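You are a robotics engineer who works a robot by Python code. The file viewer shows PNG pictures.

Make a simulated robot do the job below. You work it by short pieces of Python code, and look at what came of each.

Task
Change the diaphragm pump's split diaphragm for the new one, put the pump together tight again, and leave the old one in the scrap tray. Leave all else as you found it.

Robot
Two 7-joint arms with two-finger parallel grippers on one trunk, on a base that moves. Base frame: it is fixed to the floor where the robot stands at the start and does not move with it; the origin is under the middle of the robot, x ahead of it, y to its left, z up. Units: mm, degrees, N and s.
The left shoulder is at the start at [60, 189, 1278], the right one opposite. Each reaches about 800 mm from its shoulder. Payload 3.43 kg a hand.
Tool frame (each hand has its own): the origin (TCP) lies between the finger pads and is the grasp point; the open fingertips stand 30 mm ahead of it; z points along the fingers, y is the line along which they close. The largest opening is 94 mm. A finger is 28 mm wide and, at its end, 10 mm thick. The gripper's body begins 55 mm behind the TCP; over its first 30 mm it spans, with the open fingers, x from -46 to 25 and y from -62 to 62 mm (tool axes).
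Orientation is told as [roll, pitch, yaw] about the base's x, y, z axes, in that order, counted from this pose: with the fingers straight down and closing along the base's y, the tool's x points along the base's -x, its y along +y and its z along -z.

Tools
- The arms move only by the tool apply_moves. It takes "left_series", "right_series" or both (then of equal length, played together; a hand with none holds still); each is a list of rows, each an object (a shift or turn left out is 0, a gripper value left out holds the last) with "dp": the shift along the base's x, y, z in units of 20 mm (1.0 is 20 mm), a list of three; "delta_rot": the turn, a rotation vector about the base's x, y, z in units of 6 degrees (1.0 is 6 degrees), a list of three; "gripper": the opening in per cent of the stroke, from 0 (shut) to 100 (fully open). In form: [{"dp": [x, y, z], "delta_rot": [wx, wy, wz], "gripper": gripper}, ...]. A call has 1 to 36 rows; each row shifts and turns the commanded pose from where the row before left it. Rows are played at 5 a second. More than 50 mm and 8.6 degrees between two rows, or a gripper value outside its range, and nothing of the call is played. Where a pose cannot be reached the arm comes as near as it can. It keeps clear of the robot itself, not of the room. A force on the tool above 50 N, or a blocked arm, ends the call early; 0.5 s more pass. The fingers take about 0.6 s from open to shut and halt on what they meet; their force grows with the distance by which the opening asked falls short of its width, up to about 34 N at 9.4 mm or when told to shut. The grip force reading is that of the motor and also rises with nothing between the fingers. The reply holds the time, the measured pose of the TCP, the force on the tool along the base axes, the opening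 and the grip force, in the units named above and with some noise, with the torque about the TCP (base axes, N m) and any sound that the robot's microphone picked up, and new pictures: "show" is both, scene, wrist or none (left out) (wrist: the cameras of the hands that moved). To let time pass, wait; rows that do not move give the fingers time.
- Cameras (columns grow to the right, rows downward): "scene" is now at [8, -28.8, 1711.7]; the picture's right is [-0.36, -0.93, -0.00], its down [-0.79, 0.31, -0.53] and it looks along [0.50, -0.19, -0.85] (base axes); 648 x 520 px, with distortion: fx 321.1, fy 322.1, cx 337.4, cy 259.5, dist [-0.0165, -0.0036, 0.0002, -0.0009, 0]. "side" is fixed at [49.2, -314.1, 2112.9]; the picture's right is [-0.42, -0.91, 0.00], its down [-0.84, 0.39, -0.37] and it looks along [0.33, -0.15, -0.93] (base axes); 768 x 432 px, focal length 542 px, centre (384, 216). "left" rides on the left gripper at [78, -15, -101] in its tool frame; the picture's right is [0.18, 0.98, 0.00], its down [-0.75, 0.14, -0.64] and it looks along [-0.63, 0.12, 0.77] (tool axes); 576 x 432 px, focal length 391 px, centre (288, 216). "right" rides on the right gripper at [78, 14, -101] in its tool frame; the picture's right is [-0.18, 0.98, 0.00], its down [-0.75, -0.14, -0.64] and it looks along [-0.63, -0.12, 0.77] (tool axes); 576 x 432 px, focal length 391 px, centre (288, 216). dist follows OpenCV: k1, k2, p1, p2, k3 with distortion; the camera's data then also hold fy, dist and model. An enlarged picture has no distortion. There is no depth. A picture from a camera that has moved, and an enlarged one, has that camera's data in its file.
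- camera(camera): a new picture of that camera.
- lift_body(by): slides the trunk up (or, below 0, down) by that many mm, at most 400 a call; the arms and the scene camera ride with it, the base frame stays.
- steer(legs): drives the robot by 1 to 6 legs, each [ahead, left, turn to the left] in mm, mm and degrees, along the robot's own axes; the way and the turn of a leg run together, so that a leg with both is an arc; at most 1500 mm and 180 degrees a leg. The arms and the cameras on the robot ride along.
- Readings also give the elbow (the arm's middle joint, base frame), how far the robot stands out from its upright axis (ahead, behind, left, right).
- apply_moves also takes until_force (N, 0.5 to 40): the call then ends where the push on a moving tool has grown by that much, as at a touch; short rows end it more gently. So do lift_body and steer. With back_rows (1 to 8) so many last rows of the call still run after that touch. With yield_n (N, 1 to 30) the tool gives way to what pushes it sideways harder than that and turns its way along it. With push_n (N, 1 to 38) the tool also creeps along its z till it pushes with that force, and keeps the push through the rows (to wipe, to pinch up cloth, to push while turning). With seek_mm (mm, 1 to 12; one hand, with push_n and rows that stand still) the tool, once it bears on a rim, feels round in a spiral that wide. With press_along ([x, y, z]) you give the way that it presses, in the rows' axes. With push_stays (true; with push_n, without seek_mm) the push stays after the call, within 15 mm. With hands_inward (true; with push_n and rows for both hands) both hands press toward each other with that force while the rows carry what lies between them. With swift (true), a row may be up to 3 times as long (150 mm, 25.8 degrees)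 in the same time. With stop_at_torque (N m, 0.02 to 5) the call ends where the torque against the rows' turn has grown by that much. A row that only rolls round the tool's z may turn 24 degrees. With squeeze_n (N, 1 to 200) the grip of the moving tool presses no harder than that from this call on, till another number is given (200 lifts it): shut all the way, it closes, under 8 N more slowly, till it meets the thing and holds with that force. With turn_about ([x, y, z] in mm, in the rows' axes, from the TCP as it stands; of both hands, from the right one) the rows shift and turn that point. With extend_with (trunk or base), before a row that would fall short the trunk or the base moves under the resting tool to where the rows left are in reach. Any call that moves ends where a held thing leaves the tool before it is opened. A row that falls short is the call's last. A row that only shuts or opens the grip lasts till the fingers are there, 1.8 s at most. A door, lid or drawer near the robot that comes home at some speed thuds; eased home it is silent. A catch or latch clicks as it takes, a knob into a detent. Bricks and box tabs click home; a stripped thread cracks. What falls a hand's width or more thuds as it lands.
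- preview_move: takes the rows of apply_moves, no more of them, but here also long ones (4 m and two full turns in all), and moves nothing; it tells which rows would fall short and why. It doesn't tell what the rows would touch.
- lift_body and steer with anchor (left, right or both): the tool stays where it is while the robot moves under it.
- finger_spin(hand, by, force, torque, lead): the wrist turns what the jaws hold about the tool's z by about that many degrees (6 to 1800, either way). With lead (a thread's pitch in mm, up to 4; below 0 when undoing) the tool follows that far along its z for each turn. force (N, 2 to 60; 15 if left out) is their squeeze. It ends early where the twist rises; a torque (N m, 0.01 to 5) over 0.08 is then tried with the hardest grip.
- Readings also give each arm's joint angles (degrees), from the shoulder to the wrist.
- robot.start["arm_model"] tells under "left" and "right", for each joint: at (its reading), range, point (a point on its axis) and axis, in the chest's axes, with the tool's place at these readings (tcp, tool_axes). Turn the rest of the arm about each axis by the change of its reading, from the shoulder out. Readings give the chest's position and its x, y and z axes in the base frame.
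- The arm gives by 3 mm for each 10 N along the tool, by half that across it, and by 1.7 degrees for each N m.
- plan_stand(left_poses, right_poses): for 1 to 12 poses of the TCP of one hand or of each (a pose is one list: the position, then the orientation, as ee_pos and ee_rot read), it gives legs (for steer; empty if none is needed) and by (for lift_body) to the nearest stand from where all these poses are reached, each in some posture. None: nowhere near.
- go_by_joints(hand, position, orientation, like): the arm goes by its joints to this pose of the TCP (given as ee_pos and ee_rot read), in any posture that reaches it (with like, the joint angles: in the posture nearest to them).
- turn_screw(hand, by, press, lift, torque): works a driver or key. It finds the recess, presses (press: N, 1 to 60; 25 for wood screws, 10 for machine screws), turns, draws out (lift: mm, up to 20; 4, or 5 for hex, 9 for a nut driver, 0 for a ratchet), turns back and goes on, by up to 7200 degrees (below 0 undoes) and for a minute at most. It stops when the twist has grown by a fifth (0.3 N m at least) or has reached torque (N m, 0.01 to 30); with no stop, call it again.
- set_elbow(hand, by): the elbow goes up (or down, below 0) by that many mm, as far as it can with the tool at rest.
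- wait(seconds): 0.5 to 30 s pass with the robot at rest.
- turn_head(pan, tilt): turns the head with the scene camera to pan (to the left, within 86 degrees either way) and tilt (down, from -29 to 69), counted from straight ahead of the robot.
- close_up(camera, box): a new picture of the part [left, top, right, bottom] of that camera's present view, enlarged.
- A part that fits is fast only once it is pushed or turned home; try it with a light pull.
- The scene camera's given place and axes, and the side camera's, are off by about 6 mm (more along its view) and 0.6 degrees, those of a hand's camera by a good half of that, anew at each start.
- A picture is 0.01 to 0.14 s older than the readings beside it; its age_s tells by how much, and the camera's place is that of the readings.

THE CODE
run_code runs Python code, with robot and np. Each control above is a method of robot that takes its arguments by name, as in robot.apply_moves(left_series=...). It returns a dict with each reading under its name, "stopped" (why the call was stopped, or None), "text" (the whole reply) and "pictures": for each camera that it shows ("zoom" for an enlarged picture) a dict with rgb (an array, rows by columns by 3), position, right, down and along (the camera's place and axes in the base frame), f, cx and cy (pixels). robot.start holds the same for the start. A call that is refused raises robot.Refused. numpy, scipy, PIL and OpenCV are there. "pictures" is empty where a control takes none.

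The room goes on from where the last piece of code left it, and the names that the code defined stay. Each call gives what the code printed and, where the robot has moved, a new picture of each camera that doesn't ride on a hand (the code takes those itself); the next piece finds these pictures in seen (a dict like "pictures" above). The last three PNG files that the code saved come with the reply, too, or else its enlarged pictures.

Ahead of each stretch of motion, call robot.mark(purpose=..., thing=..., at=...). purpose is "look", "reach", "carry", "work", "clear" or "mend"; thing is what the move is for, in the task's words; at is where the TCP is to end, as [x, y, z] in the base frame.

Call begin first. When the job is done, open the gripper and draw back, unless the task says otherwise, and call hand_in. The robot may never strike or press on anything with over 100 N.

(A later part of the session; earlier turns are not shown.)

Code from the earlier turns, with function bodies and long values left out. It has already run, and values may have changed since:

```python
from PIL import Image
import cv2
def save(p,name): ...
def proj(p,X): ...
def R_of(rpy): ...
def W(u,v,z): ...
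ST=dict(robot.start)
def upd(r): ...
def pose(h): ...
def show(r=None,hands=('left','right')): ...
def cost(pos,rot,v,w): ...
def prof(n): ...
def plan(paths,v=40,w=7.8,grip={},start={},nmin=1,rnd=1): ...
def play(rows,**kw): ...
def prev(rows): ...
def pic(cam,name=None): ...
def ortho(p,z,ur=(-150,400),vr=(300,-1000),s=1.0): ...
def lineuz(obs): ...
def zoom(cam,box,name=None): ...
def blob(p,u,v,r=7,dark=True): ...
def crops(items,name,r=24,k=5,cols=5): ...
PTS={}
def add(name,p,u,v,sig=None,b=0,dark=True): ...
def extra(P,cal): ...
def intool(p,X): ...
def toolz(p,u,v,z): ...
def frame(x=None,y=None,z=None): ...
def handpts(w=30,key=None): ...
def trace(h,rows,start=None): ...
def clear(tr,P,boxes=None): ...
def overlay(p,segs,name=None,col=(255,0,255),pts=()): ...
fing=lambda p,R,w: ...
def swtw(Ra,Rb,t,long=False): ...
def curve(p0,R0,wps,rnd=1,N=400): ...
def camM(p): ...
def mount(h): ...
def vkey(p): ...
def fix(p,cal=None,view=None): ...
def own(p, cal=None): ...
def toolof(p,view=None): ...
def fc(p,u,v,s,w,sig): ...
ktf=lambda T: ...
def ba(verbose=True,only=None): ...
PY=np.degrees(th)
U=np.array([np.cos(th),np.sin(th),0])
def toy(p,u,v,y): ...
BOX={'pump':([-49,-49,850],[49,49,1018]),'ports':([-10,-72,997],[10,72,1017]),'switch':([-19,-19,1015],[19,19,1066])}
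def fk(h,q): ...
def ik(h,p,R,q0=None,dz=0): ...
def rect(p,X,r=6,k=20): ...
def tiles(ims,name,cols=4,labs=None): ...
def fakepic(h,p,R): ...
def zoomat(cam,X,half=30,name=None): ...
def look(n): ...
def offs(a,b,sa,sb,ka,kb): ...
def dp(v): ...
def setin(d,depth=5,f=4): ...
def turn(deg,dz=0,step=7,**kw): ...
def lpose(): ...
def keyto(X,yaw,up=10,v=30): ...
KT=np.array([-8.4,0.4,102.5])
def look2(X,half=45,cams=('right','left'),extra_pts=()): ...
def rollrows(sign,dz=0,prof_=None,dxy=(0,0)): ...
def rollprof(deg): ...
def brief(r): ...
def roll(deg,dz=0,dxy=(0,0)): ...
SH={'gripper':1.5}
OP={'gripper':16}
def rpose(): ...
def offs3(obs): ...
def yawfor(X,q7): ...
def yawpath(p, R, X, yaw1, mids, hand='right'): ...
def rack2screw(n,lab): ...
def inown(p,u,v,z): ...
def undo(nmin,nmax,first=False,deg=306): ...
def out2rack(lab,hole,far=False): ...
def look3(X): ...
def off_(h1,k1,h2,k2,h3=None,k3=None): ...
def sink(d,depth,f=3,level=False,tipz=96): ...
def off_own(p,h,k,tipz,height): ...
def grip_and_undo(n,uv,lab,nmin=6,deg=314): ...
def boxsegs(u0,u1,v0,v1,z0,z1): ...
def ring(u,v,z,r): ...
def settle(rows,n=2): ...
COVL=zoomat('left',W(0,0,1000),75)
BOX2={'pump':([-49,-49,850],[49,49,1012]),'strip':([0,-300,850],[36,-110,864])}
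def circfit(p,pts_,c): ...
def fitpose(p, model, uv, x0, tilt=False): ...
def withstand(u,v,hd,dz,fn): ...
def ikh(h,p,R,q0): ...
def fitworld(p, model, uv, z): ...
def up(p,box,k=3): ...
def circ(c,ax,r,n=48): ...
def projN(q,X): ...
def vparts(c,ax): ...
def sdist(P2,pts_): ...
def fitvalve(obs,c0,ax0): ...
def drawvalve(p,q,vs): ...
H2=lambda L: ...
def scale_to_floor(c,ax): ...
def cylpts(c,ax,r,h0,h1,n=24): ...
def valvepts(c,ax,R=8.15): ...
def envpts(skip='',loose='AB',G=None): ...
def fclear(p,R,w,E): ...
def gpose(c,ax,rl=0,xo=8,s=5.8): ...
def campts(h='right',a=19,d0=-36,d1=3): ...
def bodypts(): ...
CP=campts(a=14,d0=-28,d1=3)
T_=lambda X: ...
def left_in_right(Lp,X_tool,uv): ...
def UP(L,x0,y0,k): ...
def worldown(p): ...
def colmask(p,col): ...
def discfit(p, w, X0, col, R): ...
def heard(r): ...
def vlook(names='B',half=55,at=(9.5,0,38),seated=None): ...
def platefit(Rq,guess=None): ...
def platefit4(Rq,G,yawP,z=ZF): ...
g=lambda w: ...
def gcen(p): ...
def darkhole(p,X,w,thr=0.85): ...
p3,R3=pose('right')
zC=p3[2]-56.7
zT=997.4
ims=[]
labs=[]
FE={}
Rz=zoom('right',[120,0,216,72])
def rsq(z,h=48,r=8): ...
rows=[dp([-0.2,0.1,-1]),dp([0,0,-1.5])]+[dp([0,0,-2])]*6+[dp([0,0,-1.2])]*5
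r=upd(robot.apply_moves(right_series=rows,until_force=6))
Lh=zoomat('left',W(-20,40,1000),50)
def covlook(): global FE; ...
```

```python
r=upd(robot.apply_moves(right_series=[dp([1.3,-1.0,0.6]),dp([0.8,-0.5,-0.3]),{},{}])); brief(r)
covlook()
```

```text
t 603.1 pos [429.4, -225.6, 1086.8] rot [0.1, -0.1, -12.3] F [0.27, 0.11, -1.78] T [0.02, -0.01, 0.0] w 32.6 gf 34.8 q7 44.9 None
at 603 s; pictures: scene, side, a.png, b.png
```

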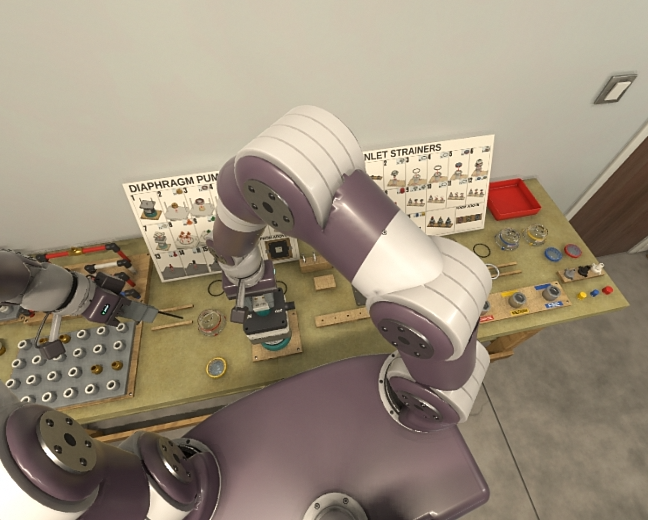

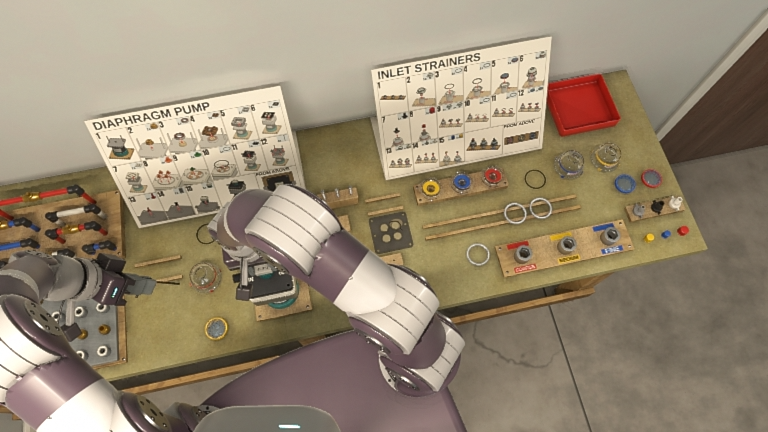

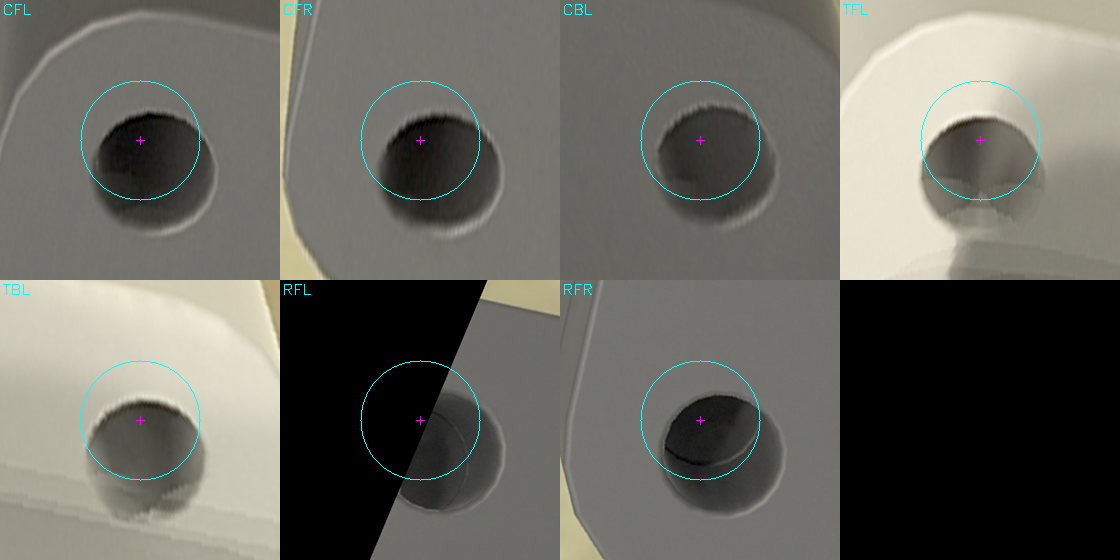

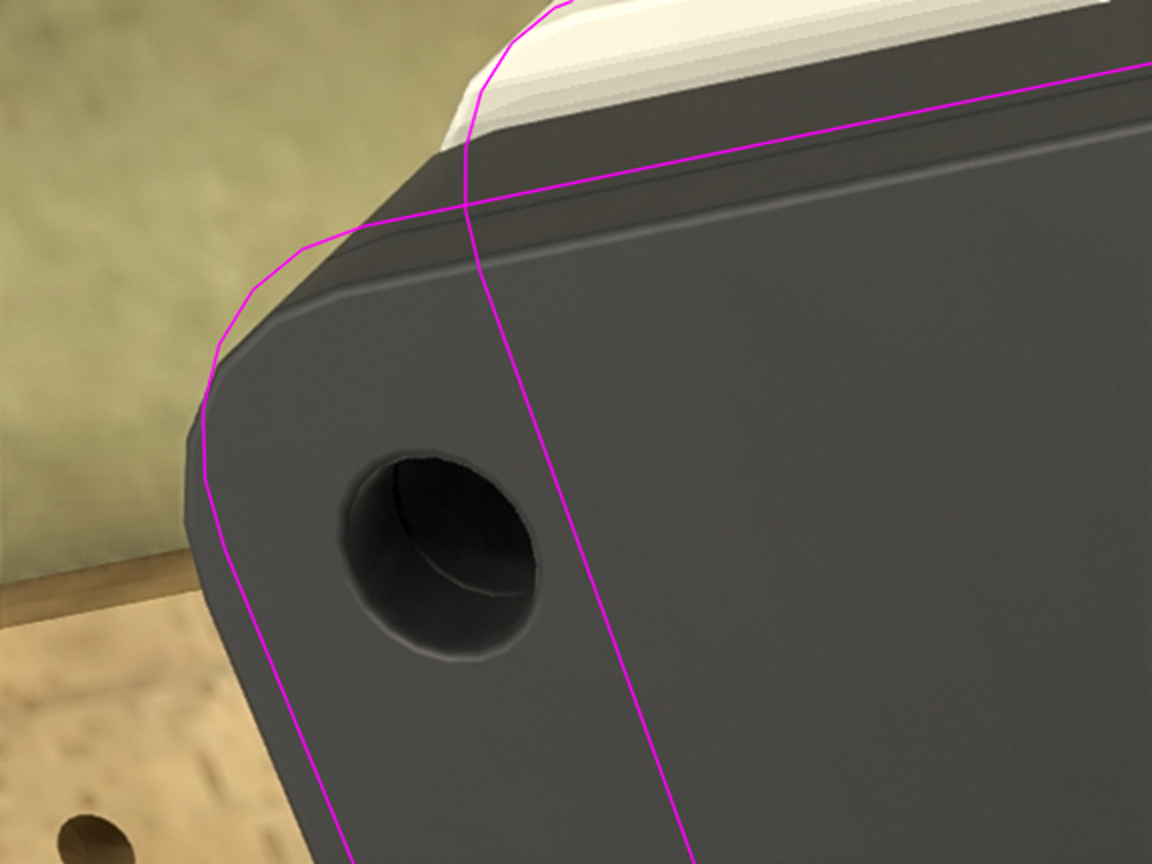

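```python
rows=[dp([0,0,-1]),dp([0,0,-1.2]),dp([0,0,-1.5])]+[dp([0,0,-2])]*4+[dp([0,0,-1.2])]*4
r=upd(robot.apply_moves(right_series=rows,until_force=8)); brief(r); heard(r)
Lh=zoomat('left',W(-20,40,1000),50); 
Image.fromarray(np.hstack([Lh['rgb'],COVL['rgb']])).save('a.png')
```

```text
t 606.0 pos [430.3, -224.2, 1074.5] rot [0.0, 0.0, -12.4] F [-1.1, 1.5, 0.5] T [0.03, 0.03, -0.06] w 32.6 gf 33.8 q7 44.8 stopped in row 11 (right hand): the force on the tool changed by as much as was asked; the commanded pose now lies on the row's line, as far along as the tool got
at 606 s; pictures: scene, side, a.png
```

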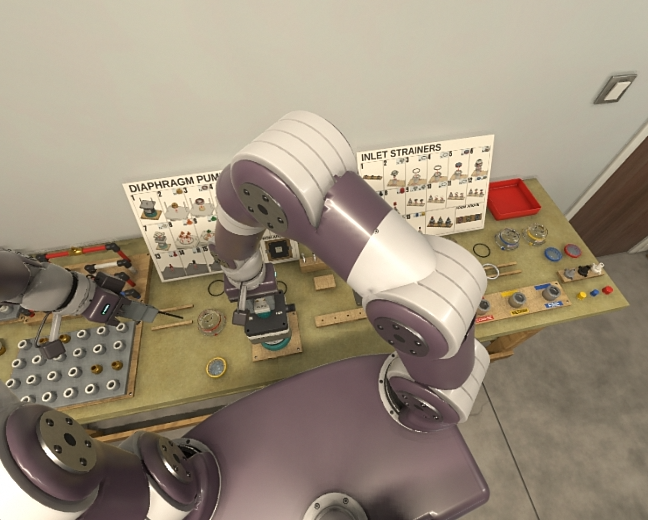

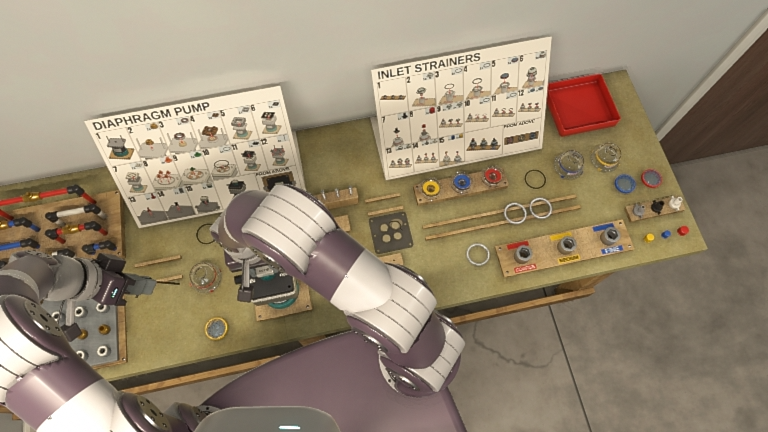

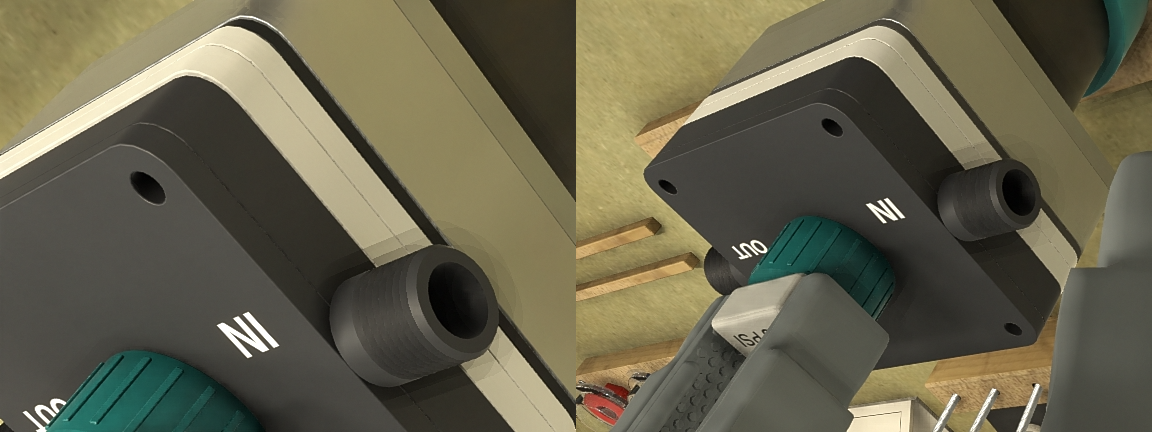

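```python
La=zoomat('left',W(-44,44,1000),36); Lb=zoomat('left',W(44,44,1000),36); Lc=zoomat('left',W(-44,-44,1005),36); Rz=zoom('right',[120,0,216,72])
ims=[overlay(p,[rsq(981.5),rsq(zT),rsq(1017.8)]) for p in(La,Lb,Lc,Rz)]
tiles([(255*(im/255)**0.7).astype('u1') for im in ims],'a.png',2)
```

```text
at 606 s; pictures: a.png
```

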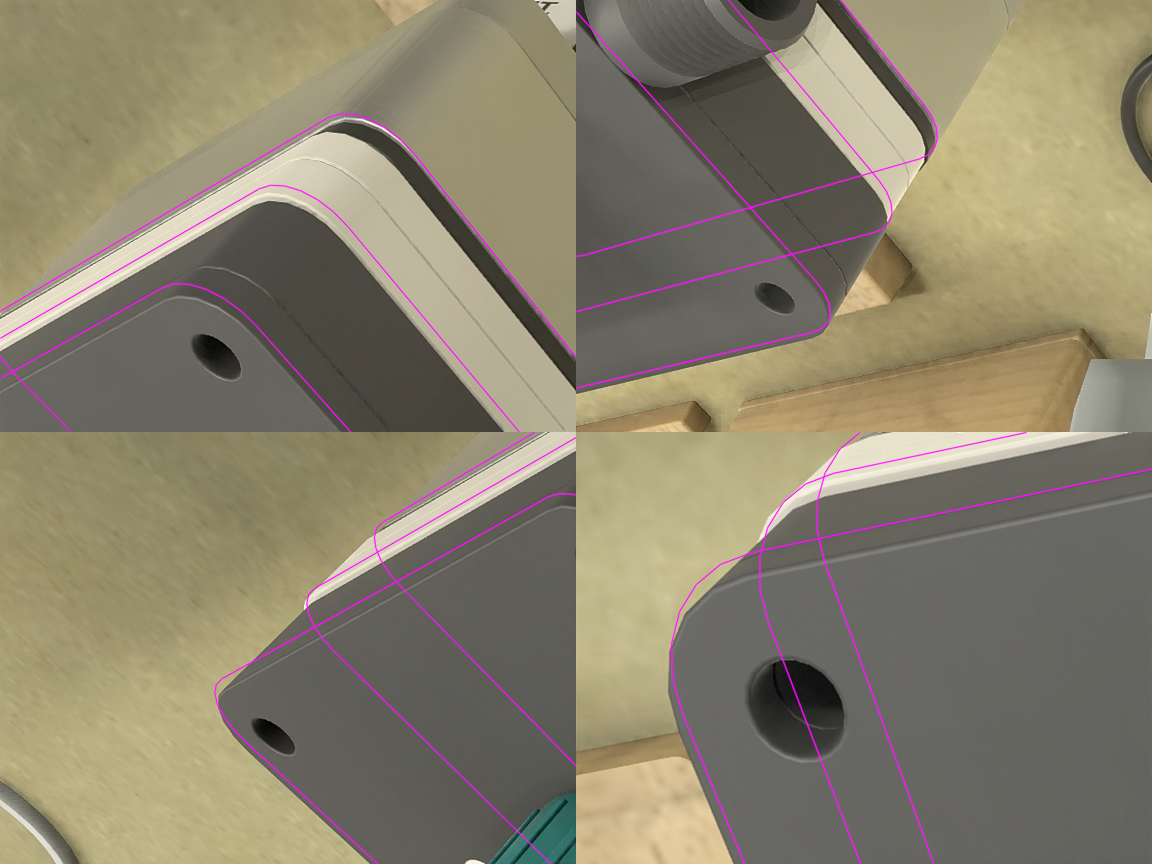

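```python
r=upd(robot.apply_moves(right_series=[dp(-0.7*U+[0,0.1,-0.3]),{},{}])); brief(r)
La=zoomat('left',W(-44,44,1000),36); Lb=zoomat('left',W(44,44,1000),36); Lc=zoomat('left',W(-44,-44,1005),36); Rz=zoom('right',[120,0,216,72])
ims=[overlay(p,[]) for p in(La,Lb,Lc,Rz)]
tiles([(255*(im/255)**0.7).astype('u1') for im in ims],'a.png',2)
print(SH,OP)
```

```text
t 606.7 pos [430.0, -224.3, 1074.5] rot [0.1, -0.1, -12.3] F [0.38, 0.73, -0.81] T [0.06, 0.01, -0.03] w 32.6 gf 34.3 q7 44.8 None
{'gripper': 1.5} {'gripper': 16}
at 607 s; pictures: scene, side, a.png
```

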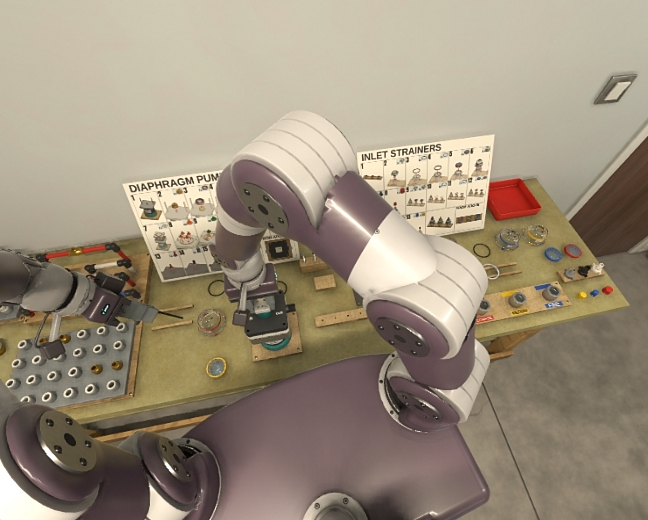

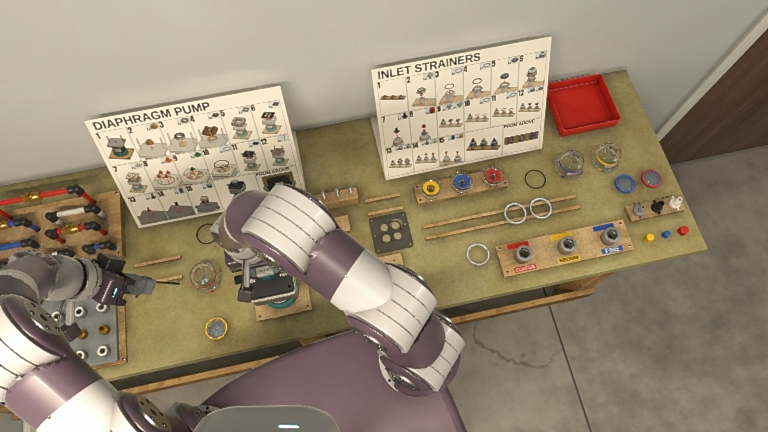

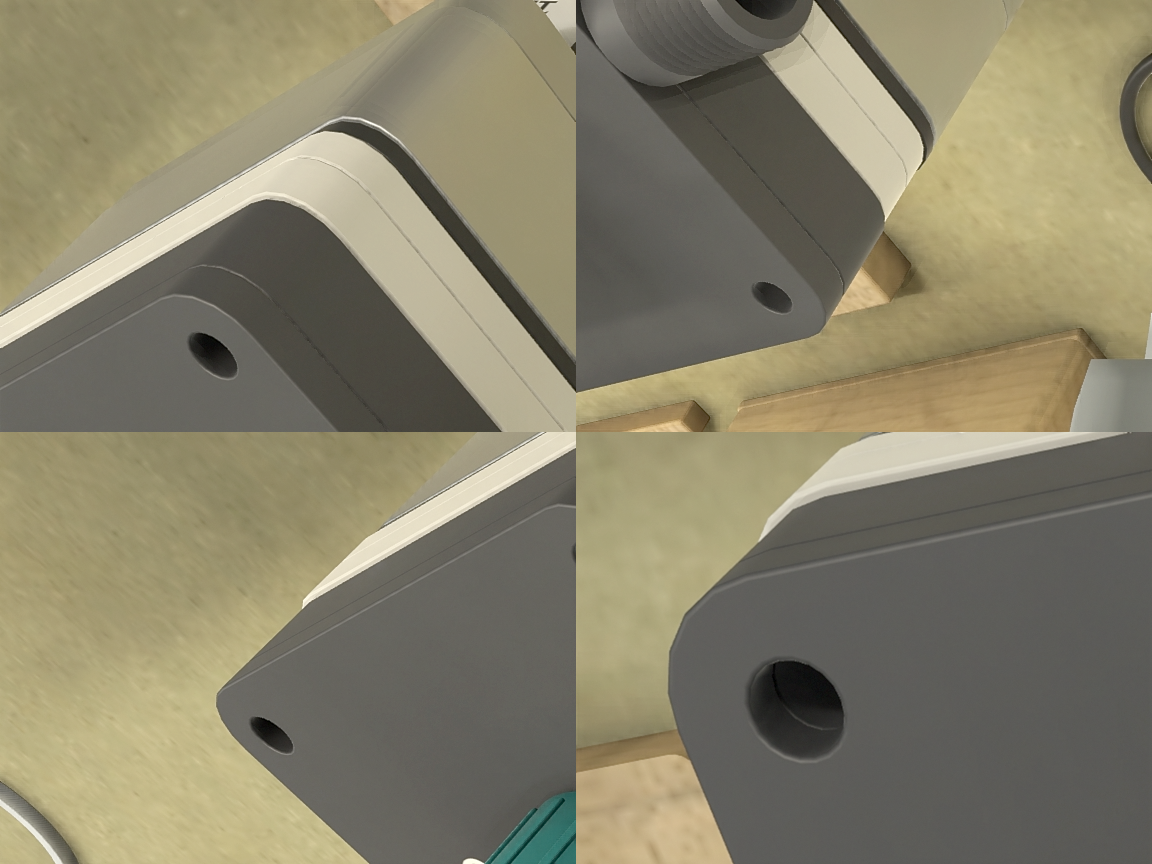

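```python
qR=np.array(ST['right_joint angles']); qL=np.array(ST['left_joint angles'])
for n in['sFL','sFR','sBL','sBR']:
    for z in(1050,1125):
        X=np.r_[PTS[n][:2],z]; print(n,z,'yaw0',round(yawfor(X,0)),ikh('right',X,R_of([0,0,yawfor(X,0)]),np.r_[qR[:6],0]))
for n in['rack1','rack4']:
    for z in(953,1000):
        X=np.r_[PTS[n][:2],z]; print(n,z,'yaw0',round(yawfor(X,0)),ikh('right',X,R_of([0,0,yawfor(X,0)]),np.r_[qR[:6],0]))
for n in['sFL','sFR','sBL','sBR']:
    for yw in(-100,-40,20):
        R=R_of([0,0,yw]); print(n,yw,ikh('left',PTS[n]-R@KT,R,qL))
```

```text
sFL 1050 yaw0 41 (array([-44.,  25.,  30., 101.,   0.,  24.,  -0.]), 30.9, 0.0)
sFL 1125 yaw0 41 (array([-44.,  16.,  25., 104.,   0.,  35.,  -0.]), 19.6, 0.0)
sFR 1050 yaw0 32 (array([-35.,  16.,  35., 113.,   0.,  16.,  -0.]), 34.2, 0.0)
sFR 1125 yaw0 32 (array([-35.,   6.,  29., 116.,   0.,  29.,  -0.]), 23.9, 0.0)
sBL 1050 yaw0 32 (array([-35.,  33.,  26.,  90.,   0.,  32.,  -0.]), 23.4, 0.0)
sBL 1125 yaw0 32 (array([-35.,  21.,  29.,  87.,   0.,  43.,  -0.]), 12.0, 0.0)
sBR 1050 yaw0 23 (array([-26.,  25.,  30., 101.,   0.,  24.,  -0.]), 30.8, 0.0)
sBR 1125 yaw0 23 (array([-26.,  16.,  25., 103.,   0.,  35.,  -0.]), 19.6, 0.0)
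rack1 953 yaw0 5 (array([-7., 55., 24., 68.,  0., 33., -0.]), 22.2, 0.0)
rack1 1000 yaw0 5 (array([-7., 49., 23., 72.,  0., 36., -0.]), 18.9, 0.0)
rack4 953 yaw0 -7 (array([ 4., 47., 36., 65.,  0., 31., -0.]), 23.5, 0.0)
rack4 1000 yaw0 -7 (array([ 4., 45., 24., 77.,  0., 33., -0.]), 22.3, 0.0)
sFL -100 (array([-25.,  -6.,  45., 109.,  -0.,  33., -72.]), 12.0, 0.0)
sFL -40 (array([-26.,  -6.,  43., 111.,  -0.,  32., -11.]), 12.0, 0.0)
sFL 20 (array([-28.,  -6.,  44., 110.,  -0.,  32.,  51.]), 12.0, 0.0)
sFR -100 (array([-39.,  -6.,  52.,  96.,  -0.,  38., -58.]), 12.0, 0.0)
sFR -40 (array([-40.,  -6.,  51.,  98.,  -0.,  37.,   3.]), 12.0, 0.0)
sFR 20 (array([-42.,   4.,  35., 107.,  -0.,  33.,  65.]), 22.0, 0.0)
sBL -100 (array([-22.,   2.,  52.,  83.,  -0.,  43., -75.]), 12.0, 0.0)
sBL -40 (array([-23.,  -0.,  54.,  83.,  -0.,  43., -15.]), 12.0, 0.0)
sBL 20 (array([-24.,   1.,  53.,  83.,  -0.,  43.,  47.]), 12.0, 0.0)
sBR -100 (array([-33.,  11.,  42.,  84.,  -0.,  43., -64.]), 12.0, 0.0)
sBR -40 (array([-34.,   9.,  44.,  84.,  -0.,  43.,  -3.]), 12.0, 0.0)
sBR 20 (array([-35.,  12.,  40.,  85.,  -0.,  43.,  58.]), 12.3, 0.0)
at 607 s; pictures: none, as the robot has not moved
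```

```python
BOXS={**BOX,'rack':([185,-230,850],[215,-90,892]),'strip':BOX2['strip']}
def torack(n,mids,yaw=PY+45,w=17,z=968,gat=0.3):
    p,R=pose('right'); X=np.r_[PTS[n][:2],z]
    rows=plan({'right':yawpath(p,R,X,yaw,mids)},w=8.3,grip={'right':(w,gat)})
    pv=prev(rows); tr=trace('right',rows['right_series']); print(len(tr),clear(tr[2:],handpts(w),BOXS))
    return rows,'every row' in pv['text']
robot.mark(purpose='clear',thing='pump cover',at=[430,-224,1105])
r=upd(robot.apply_moves(right_series=[g(46)])); p,R=pose('right'); X=np.r_[PTS['rack1'][:2],968]
rows,ok=torack('rack1',[(0,p+[0,0,30]),(0.3,p+(X-p)*[.3,.3,0]+[0,0,38]),(0.9,X+(p-X)*[.06,.06,0]+[0,0,35])],gat=0.45)
if ok:
    robot.mark(purpose='reach',thing='front left cover screw in the rack',at=[X[0],X[1],953.5])
    r=play(settle(rows,2)); brief(r)
def racklook(n):
    p,R=pose('right'); H=np.r_[PTS[n][:2],929]
    a=zoomat('right',H,36); b=zoomat('left',H,36)
    ia=a['rgb'].copy(); c=proj(own(a),[0,0,p[2]-929]); cv2.drawMarker(ia,tuple(np.round(c).astype(int)),(0,255,255),0,14,1); print('axis px',c)
    Image.fromarray(np.hstack([ia,b['rgb']])).save('a.png'); return a
Ra_=racklook('rack1'); Lh=zoomat('left',W(0,0,1015),80,'l_z.png')
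```

```text
every row is in reach
12 (np.float64(9.4), 0, 'switch', array([-14. ,  18.5,  30. ]))
t 610.0 pos [596.8, -372.6, 969.3] rot [0.0, 0.0, 32.2] F [0.15, 0.0, -0.38] T [-0.02, -0.02, 0.0] w 16.7 gf 0.1 q7 -27.0 None
axis px [324.59 234.36]
at 610 s; pictures: scene, side, a.png, l_z.png
```

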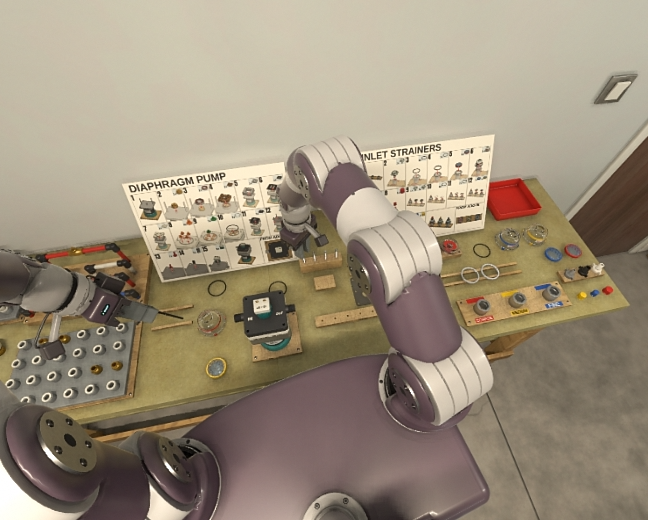

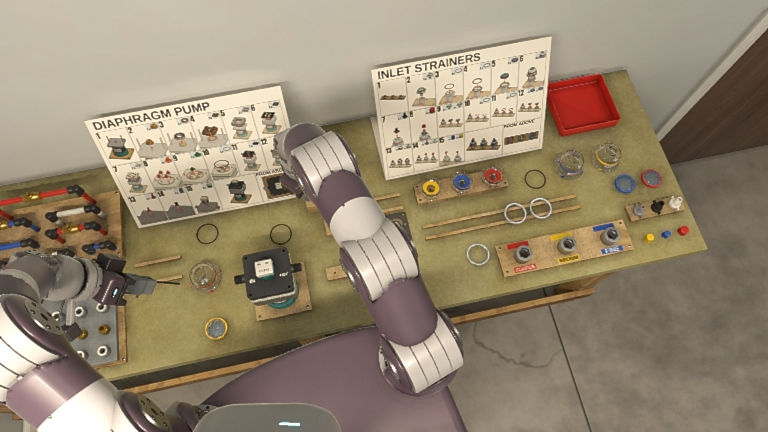

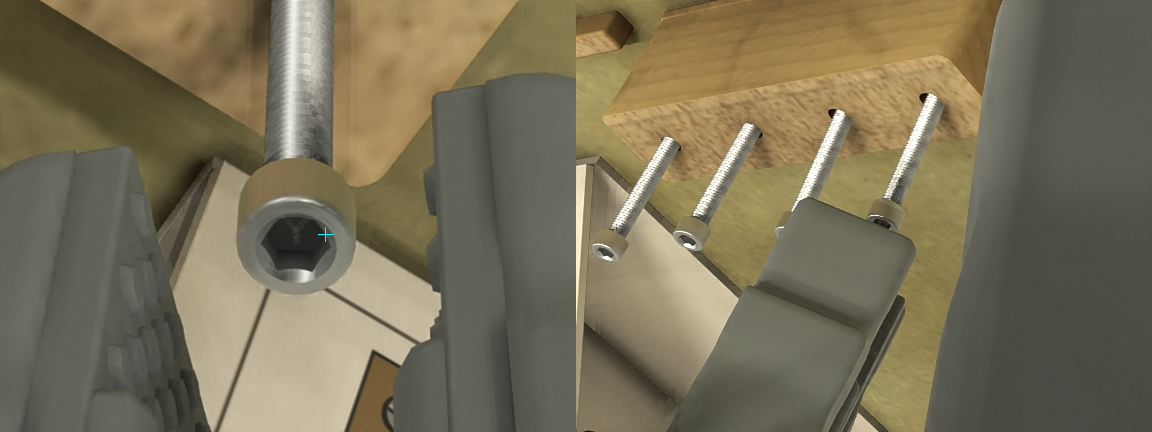

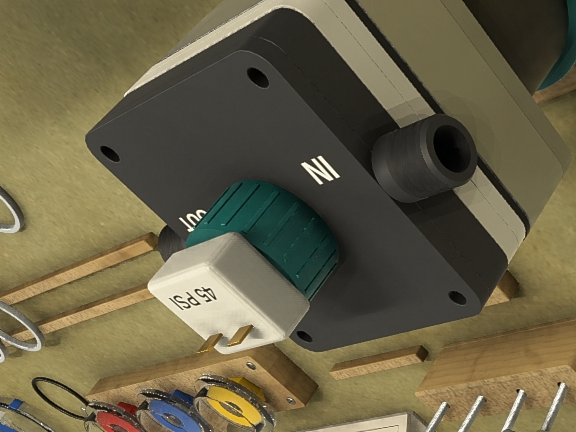

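```python
def rackpick(uv,n,lab):
    p,R=pose('right'); h=inown(Ra_,*uv,p[2]-929); d=R@h; d[2]=0; dz=953.8-p[2]; print('head in tool',h)
    r=upd(robot.apply_moves(right_series=[dp(d*0.6+[0,0,dz*0.15]),dp(d*0.4+[0,0,dz*0.3]),dp([0,0,dz*0.35]),dp([0,0,dz*0.2]),SH,{}])); brief(r)
    if not 5<r['right_width']<10: return False
    robot.mark(purpose='carry',thing=lab,at=(np.r_[PTS[n][:2],1052]).tolist())
    r=upd(robot.apply_moves(right_series=[dp([0,0,3]),dp([0,0,7]),dp([0,0,10]),dp([0,0,10]),dp([0,0,10])],until_force=6)); brief(r)
    return not r['stopped']
def topump(n,q7=-140):
    p,R=pose('right'); X=np.r_[PTS[n][:2],1018+97+7]; yaw=yawfor(X,q7); far=n in('sFL',)
    if n=='sFL': mids=[(0.03,p+[0,0,35]),(0.35,W(125,-60,1120)),(0.6,W(45,45,1160)),(0.85,W(-25,50,1150))]
    elif n=='sBL': mids=[(0.03,p+[0,0,35]),(0.45,W(135,-70,1120)),(0.85,W(55,32,1145))]
    elif n=='sBR': mids=[(0.03,p+[0,0,35]),(0.5,W(130,-125,1120)),(0.85,W(52,-52,1140))]
    else: mids=[(0.03,p+[0,0,35]),(0.45,W(100,-140,1120)),(0.85,W(-25,-62,1142))]
    rows=plan({'right':yawpath(p,R,X,yaw,mids)},w=8.3)
    pv=prev(rows); tr=trace('right',rows['right_series']); c=clear(tr[1:-2],np.array([[0,0,97.],[0,0,80],[0,0,60],[0,0,40]]),{**BOXS,'heads':([-45,-45,1000],[45,45,1023]),'rackscrews':([190,-230,850],[205,-90-(40 if n=='sFL' else 0),892])}); print(len(tr),c,'yaw',yaw)
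    pl,Rl=pose('left'); LP=np.array([pl+Rl@x for x in np.vstack([handpts(4),[KT],[KT*0.5]])]); HP=np.vstack([handpts(10),CP])
    print('to left hand',min(np.linalg.norm((HP@R.T+p)[:,None]-LP[None],axis=2).min() for p,R in tr))
    return rows,('every row' in pv['text'] and c[0]>6)
def holelook(n):
    H=np.r_[PTS[n][:2],1020]; a=zoomat('right',H,36); b=zoomat('left',H,36)
    Image.fromarray((255*(np.hstack([a['rgb'],b['rgb']])/255)**0.75).astype('u1')).save('a.png'); return a,b
if rackpick((296,245),'sFL','front left cover screw'):
    rows,ok=topump('sFL')
    if ok:
        r=play(settle(rows,3)); brief(r); Ra_,La=holelook('sFL')
```

```text
head in tool [-0.45 -2.04 40.3 ]
t 611.8 pos [598.0, -376.7, 952.9] rot [-0.1, 0.1, 32.2] F [0.04, -0.35, 0.04] T [0.01, 0.0, -0.01] w 6.8 gf 33.8 q7 -27.2 None
t 613.9 pos [596.6, -375.9, 992.5] rot [-0.1, 0.1, 32.2] F [0.6, -0.9, -1.1] T [0.01, 0.03, -0.04] w 6.8 gf 34.1 q7 -27.2 None
every row is in reach
22 (np.float64(14.7), 18, 'heads', array([ 0.,  0., 97.])) yaw 181.79666732834883
to left hand 41.05591181059954
t 618.9 pos [398.9, -177.3, 1122.7] rot [0.0, -0.3, -178.0] F [0.07, -0.32, -0.16] T [-0.01, -0.02, 0.02] w 6.8 gf 33.7 q7 -140.6 None
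at 619 s; pictures: scene, side, a.png
```

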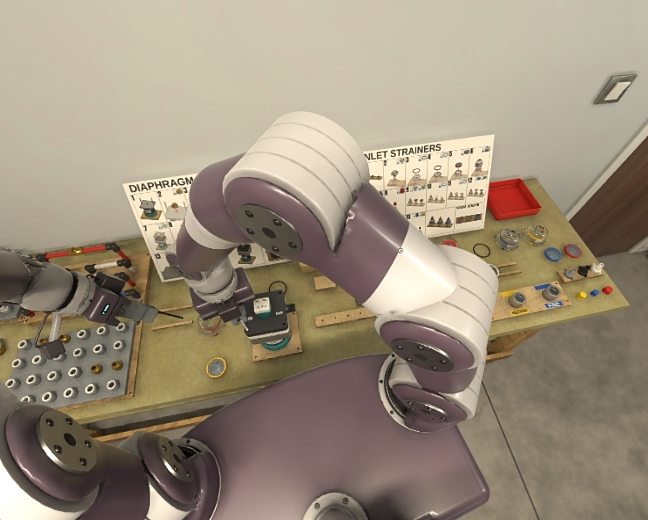

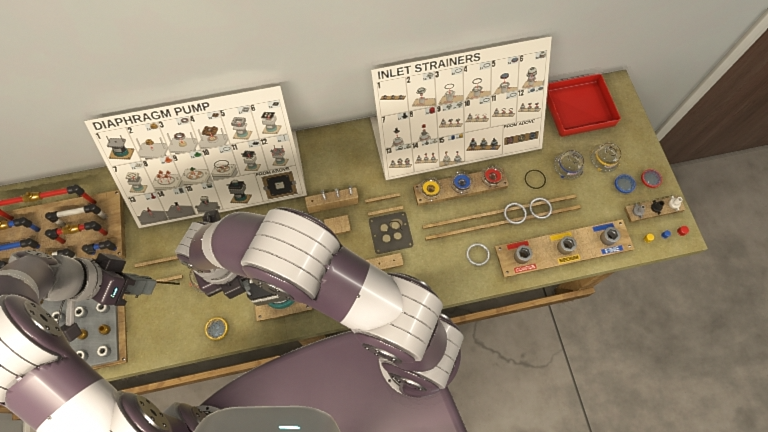

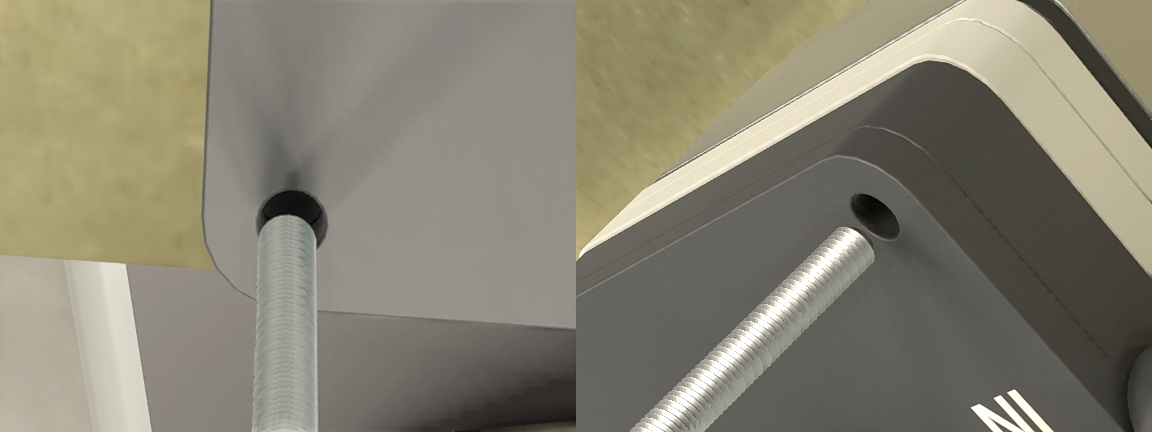

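```python
d=off_((292,222),(287.5,240),(875,217),(853.5,244))
p,R=pose('right'); d2=off_own(Ra_,(292,222),(287.5,240),p[2]-1018-d[2],d[2])
# screw axis in the hand: head at the fingers
hd=zoom('right',[240,110,336,182]); save(hd,'b.png')
```

```text
hole [ 398.09 -175.84 1019.35] [0.6, 0.6] tip [ 398.46 -175.58 1024.44] [0.4, 0.4] tip-hole [0.38 0.26 5.09] tip in tool [ 1.75  0.44 97.73]
tip [ 0.55  0.37 99.61] hole [  0.08   0.64 104.7 ] d [0.48 0.29 5.09]
at 619 s; pictures: b.png
```

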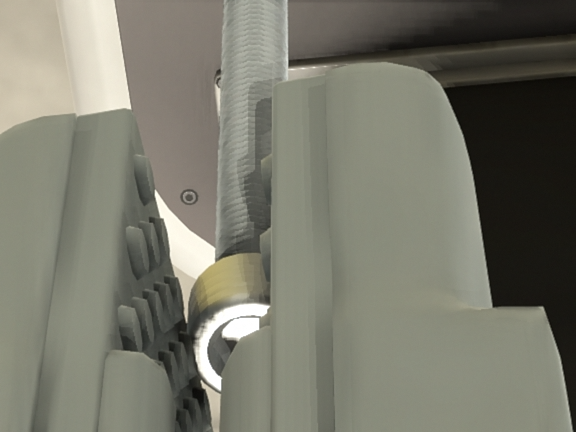

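```python
r,s=sink(d,67,f=3.5); heard(r)
def headlook(n,name='a.png'):
    H=np.r_[PTS[n][:2],1024]; a=zoomat('right',H,36); b=zoomat('left',H,36)
    im=np.hstack([a['rgb'],b['rgb']]); Image.fromarray((255*(im/255)**0.75).astype('u1')).save(name); return a,b
Ra_,La=headlook('sFL')
```

```text
t 623.3 pos [400.0, -176.1, 1053.1] rot [0.0, -0.2, -178.0] F [1.2, 1.7, -0.2] T [0.0, -0.04, 0.01] w 6.7 gf 33.5 q7 -140.6 stopped in row 18 (right hand): the force on the tool changed by as much as was asked; the commanded pose now lies on the row's line, as far along as the tool got
tip below top 64.5643151457291
at 623 s; pictures: scene, side, a.png
```

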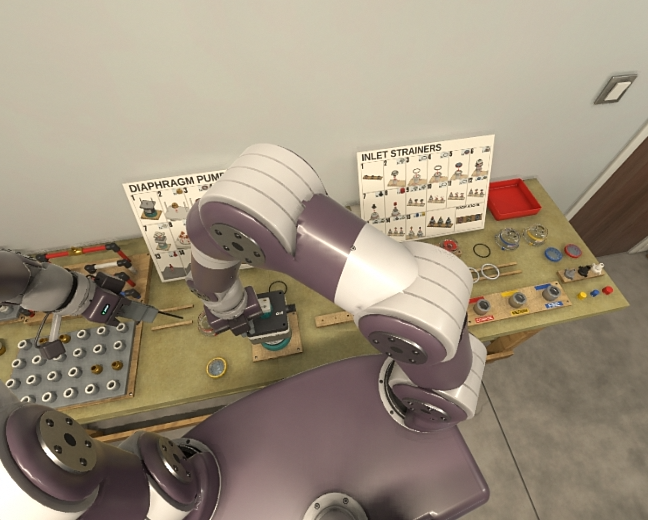

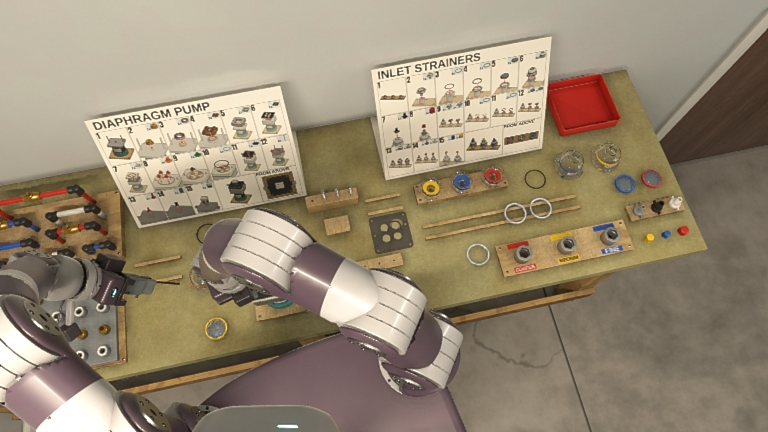

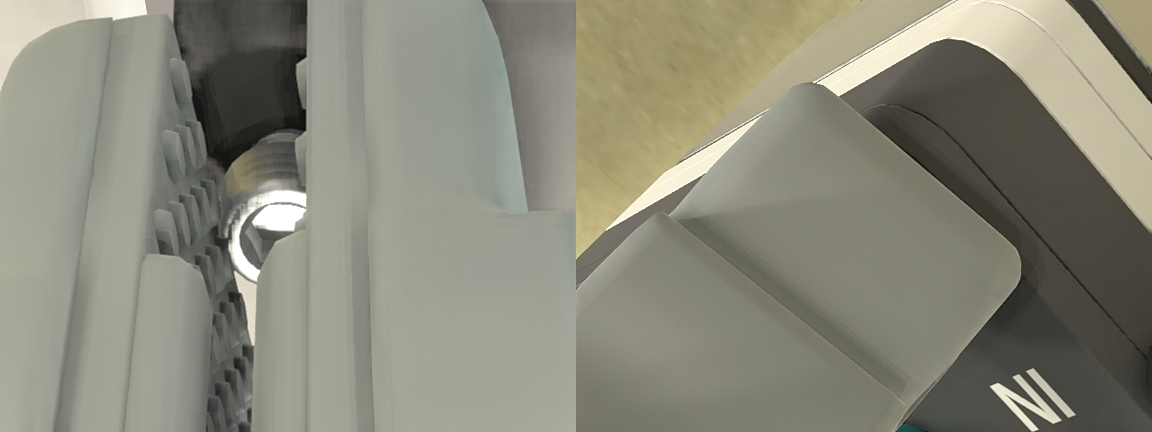

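```python
def first(n,lab):
    robot.mark(purpose='work',thing=lab+', run in by hand',at=(np.r_[PTS[n][:2],1050.5]).tolist())
    q7=ST['right_joint angles'][6]; F=np.array(ST['right_force']); c=np.clip(F[:2]*0.1,-.3,.3)
    r=upd(robot.apply_moves(right_series=[dp([c[0],c[1],-1.5])]+roll(-(156-q7),-0.9)+[{},{}])); brief(r); heard(r)
    r=upd(robot.apply_moves(right_series=[dp([0,0,2.2]),{},{},{}])); brief(r); heard(r)
    return r
r=first('sFL','front left cover screw'); Ra_,La=headlook('sFL')
```

```text
t 626.7 pos [398.3, -175.7, 1051.3] rot [0.0, -0.1, -114.5] F [1.01, 0.82, 5.02] T [-0.02, -0.02, 0.04] w 6.7 gf 34.0 q7 156.4 None
t 627.6 pos [398.3, -175.7, 1051.3] rot [0.0, -0.2, -114.5] F [1.2, -0.97, -0.17] T [-0.02, -0.03, 0.04] w 6.7 gf 33.6 q7 156.7 None
at 628 s; pictures: scene, side, a.png
```

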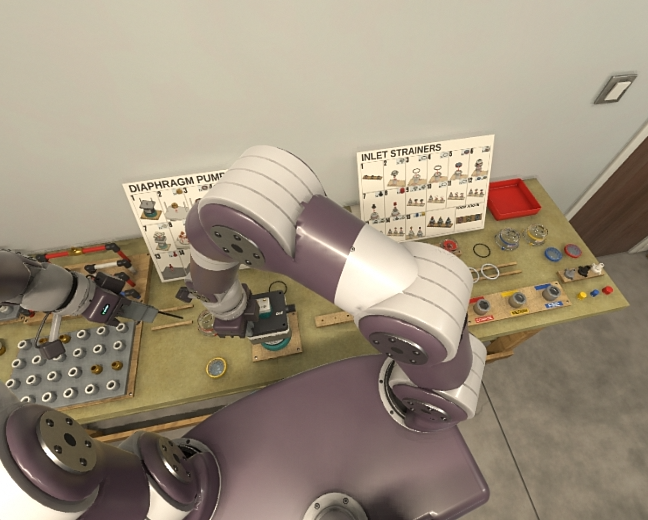

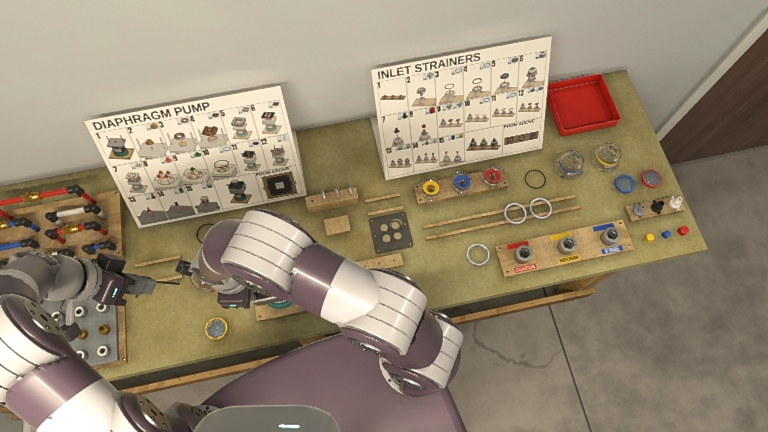

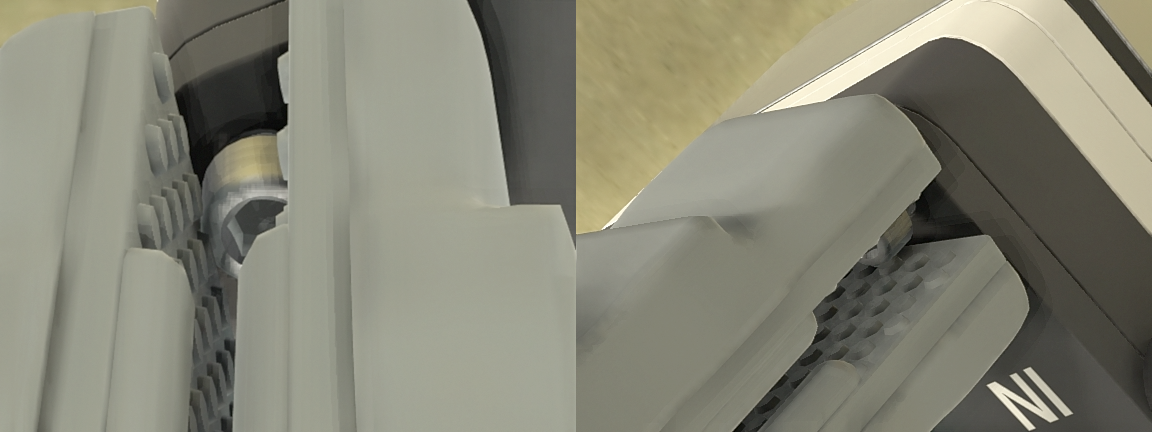

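```python
r=upd(robot.apply_moves(right_series=[dp([0,0,1.3]),{},{},{}])); brief(r)
def runin(n,nmax,z0=None,deg=310,tq=0.11,tail=2):
    ims=[]
    for i in range(nmax):
        F=np.array(ST.get('right_mean force',[0,0,0])); c=np.clip(F[:2]*0.1,-.4,.4)
        back=min(deg,ST['right_joint angles'][6]+155); dz=(z0 if (i==0 and z0 is not None) else 0.45)
        r=upd(robot.apply_moves(right_series=[OP]+roll(back,dz,c)+[{}]+[SH]))
        if r['stopped']: brief(r); break
        kw={'stop_at_torque':tq} if i>=nmax-tail else {}
        r=upd(robot.apply_moves(right_series=roll(-deg,-0.7)+[{},{}],**kw)); brief(r); heard(r)
        ims.append(cv2.resize(zoom('right',[235,110,315,200])['rgb'][:,130:446],None,fx=.6,fy=.6))
        F=r.get('right_mean force',r['right_force'])
        if r['stopped'] or np.hypot(F[0],F[1])>8 or abs(F[2])>12: break
    tiles(ims,'b.png',cols=7); return r
if r['right_mean force'][2]<-1.5:
    r=runin('sFL',6,z0=-1.6,tail=3)
```

```text
t 628.5 pos [398.3, -175.7, 1051.3] rot [0.0, -0.4, -114.4] F [1.45, -1.16, -3.84] T [-0.03, -0.04, -0.02] w 6.7 gf 34.2 q7 156.7 None
t 637.3 pos [400.1, -175.5, 1052.6] rot [0.0, -0.4, -115.1] F [-1.84, -2.08, 2.74] T [-0.01, 0.02, -0.02] w 6.7 gf 33.6 q7 157.1 None
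t 645.3 pos [398.4, -176.0, 1051.0] rot [-0.1, -0.2, -114.8] F [-0.08, -1.65, 2.65] T [-0.03, -0.05, 0.01] w 7.0 gf 33.9 q7 156.6 None
t 652.8 pos [398.1, -175.3, 1048.7] rot [0.0, -0.2, -114.7] F [1.29, 0.55, -0.15] T [0.05, 0.02, -0.04] w 7.2 gf 33.5 q7 156.8 None
t 660.3 pos [397.6, -175.0, 1048.9] rot [-0.1, -0.1, -115.0] F [1.15, -1.45, 5.99] T [-0.01, 0.01, 0.07] w 7.0 gf 34.2 q7 156.8 None
t 668.7 pos [398.0, -175.5, 1048.0] rot [-0.2, -0.3, -106.2] F [-1.8, 0.6, 0.5] T [0.03, -0.03, -0.07] w 6.7 gf 33.8 q7 148.2 stopped in row 15 (right hand): the torque grew by the amount asked; the commanded pose is now the measured one
at 669 s; pictures: scene, side, b.png
```

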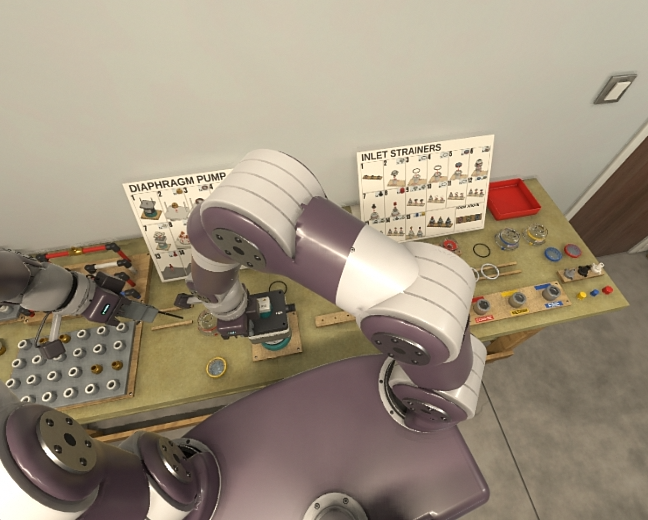

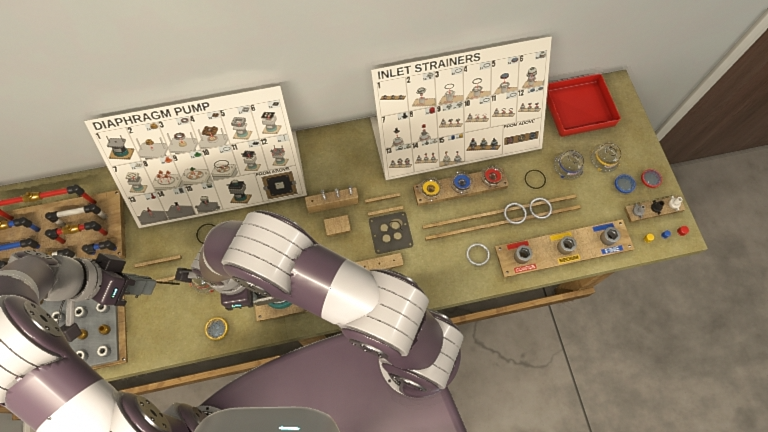

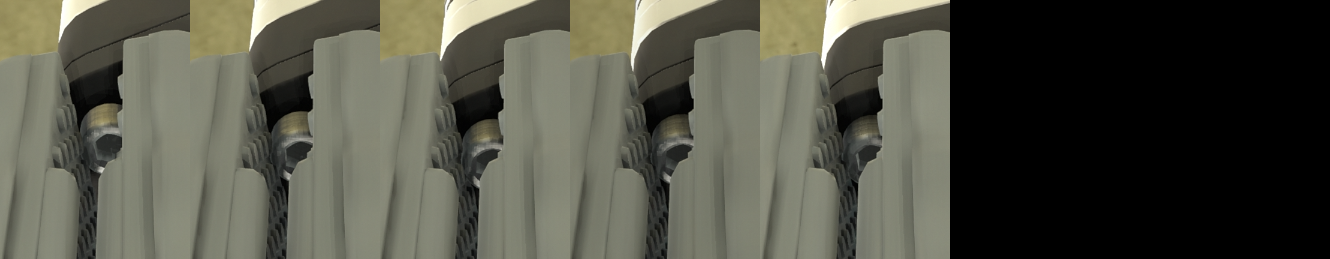

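```python
def leave(nfrom,nrack,lab):
    p,R=pose('right'); X=np.r_[PTS[nrack][:2],968]
    if nfrom=='sFL': mids=[(0,p+[0,0,14]),(0.15,p+[2,2,58]),(0.45,W(55,-45,1102)),(0.92,X+(p-X)*[.05,.05,0]+[0,0,35])]
    elif nfrom=='sFR': mids=[(0,p+[0,0,14]),(0.2,W(-10,-72,1085)),(0.55,W(90,-110,1055)),(0.92,X+(p-X)*[.05,.05,0]+[0,0,35])]
    else: mids=[(0,p+[0,0,14]),(0.3,p+(X-p)*[.3,.3,0]+[0,0,22]),(0.92,X+(p-X)*[.05,.05,0]+[0,0,35])]
    rows,ok=torack(nrack,mids)
    if ok:
        robot.mark(purpose='clear',thing='cover screw',at=(p+[0,0,30]).tolist())
        upd(robot.apply_moves(right_series=[g(17)]))
        robot.mark(purpose='reach',thing=lab+' in the rack',at=[X[0],X[1],953.8])
        r=play(settle(rows,2)); brief(r); heard(r)
        return racklook(nrack)
Ra_=leave('sFL','rack3','back right cover screw'); Lh=zoomat('left',PTS['sFL'],36,'l_z.png')
```

```text
every row is in reach
21 (np.float64(8.6), 5, 'switch', array([ 14. , -18.5,  30. ]))
t 674.2 pos [582.5, -439.2, 970.2] rot [0.0, 0.4, 32.4] F [0.06, 0.17, 0.24] T [0.03, -0.01, -0.02] w 16.5 gf 0.0 q7 -34.8 None
axis px [270.75 191.59]
at 674 s; pictures: scene, side, a.png, l_z.png
```

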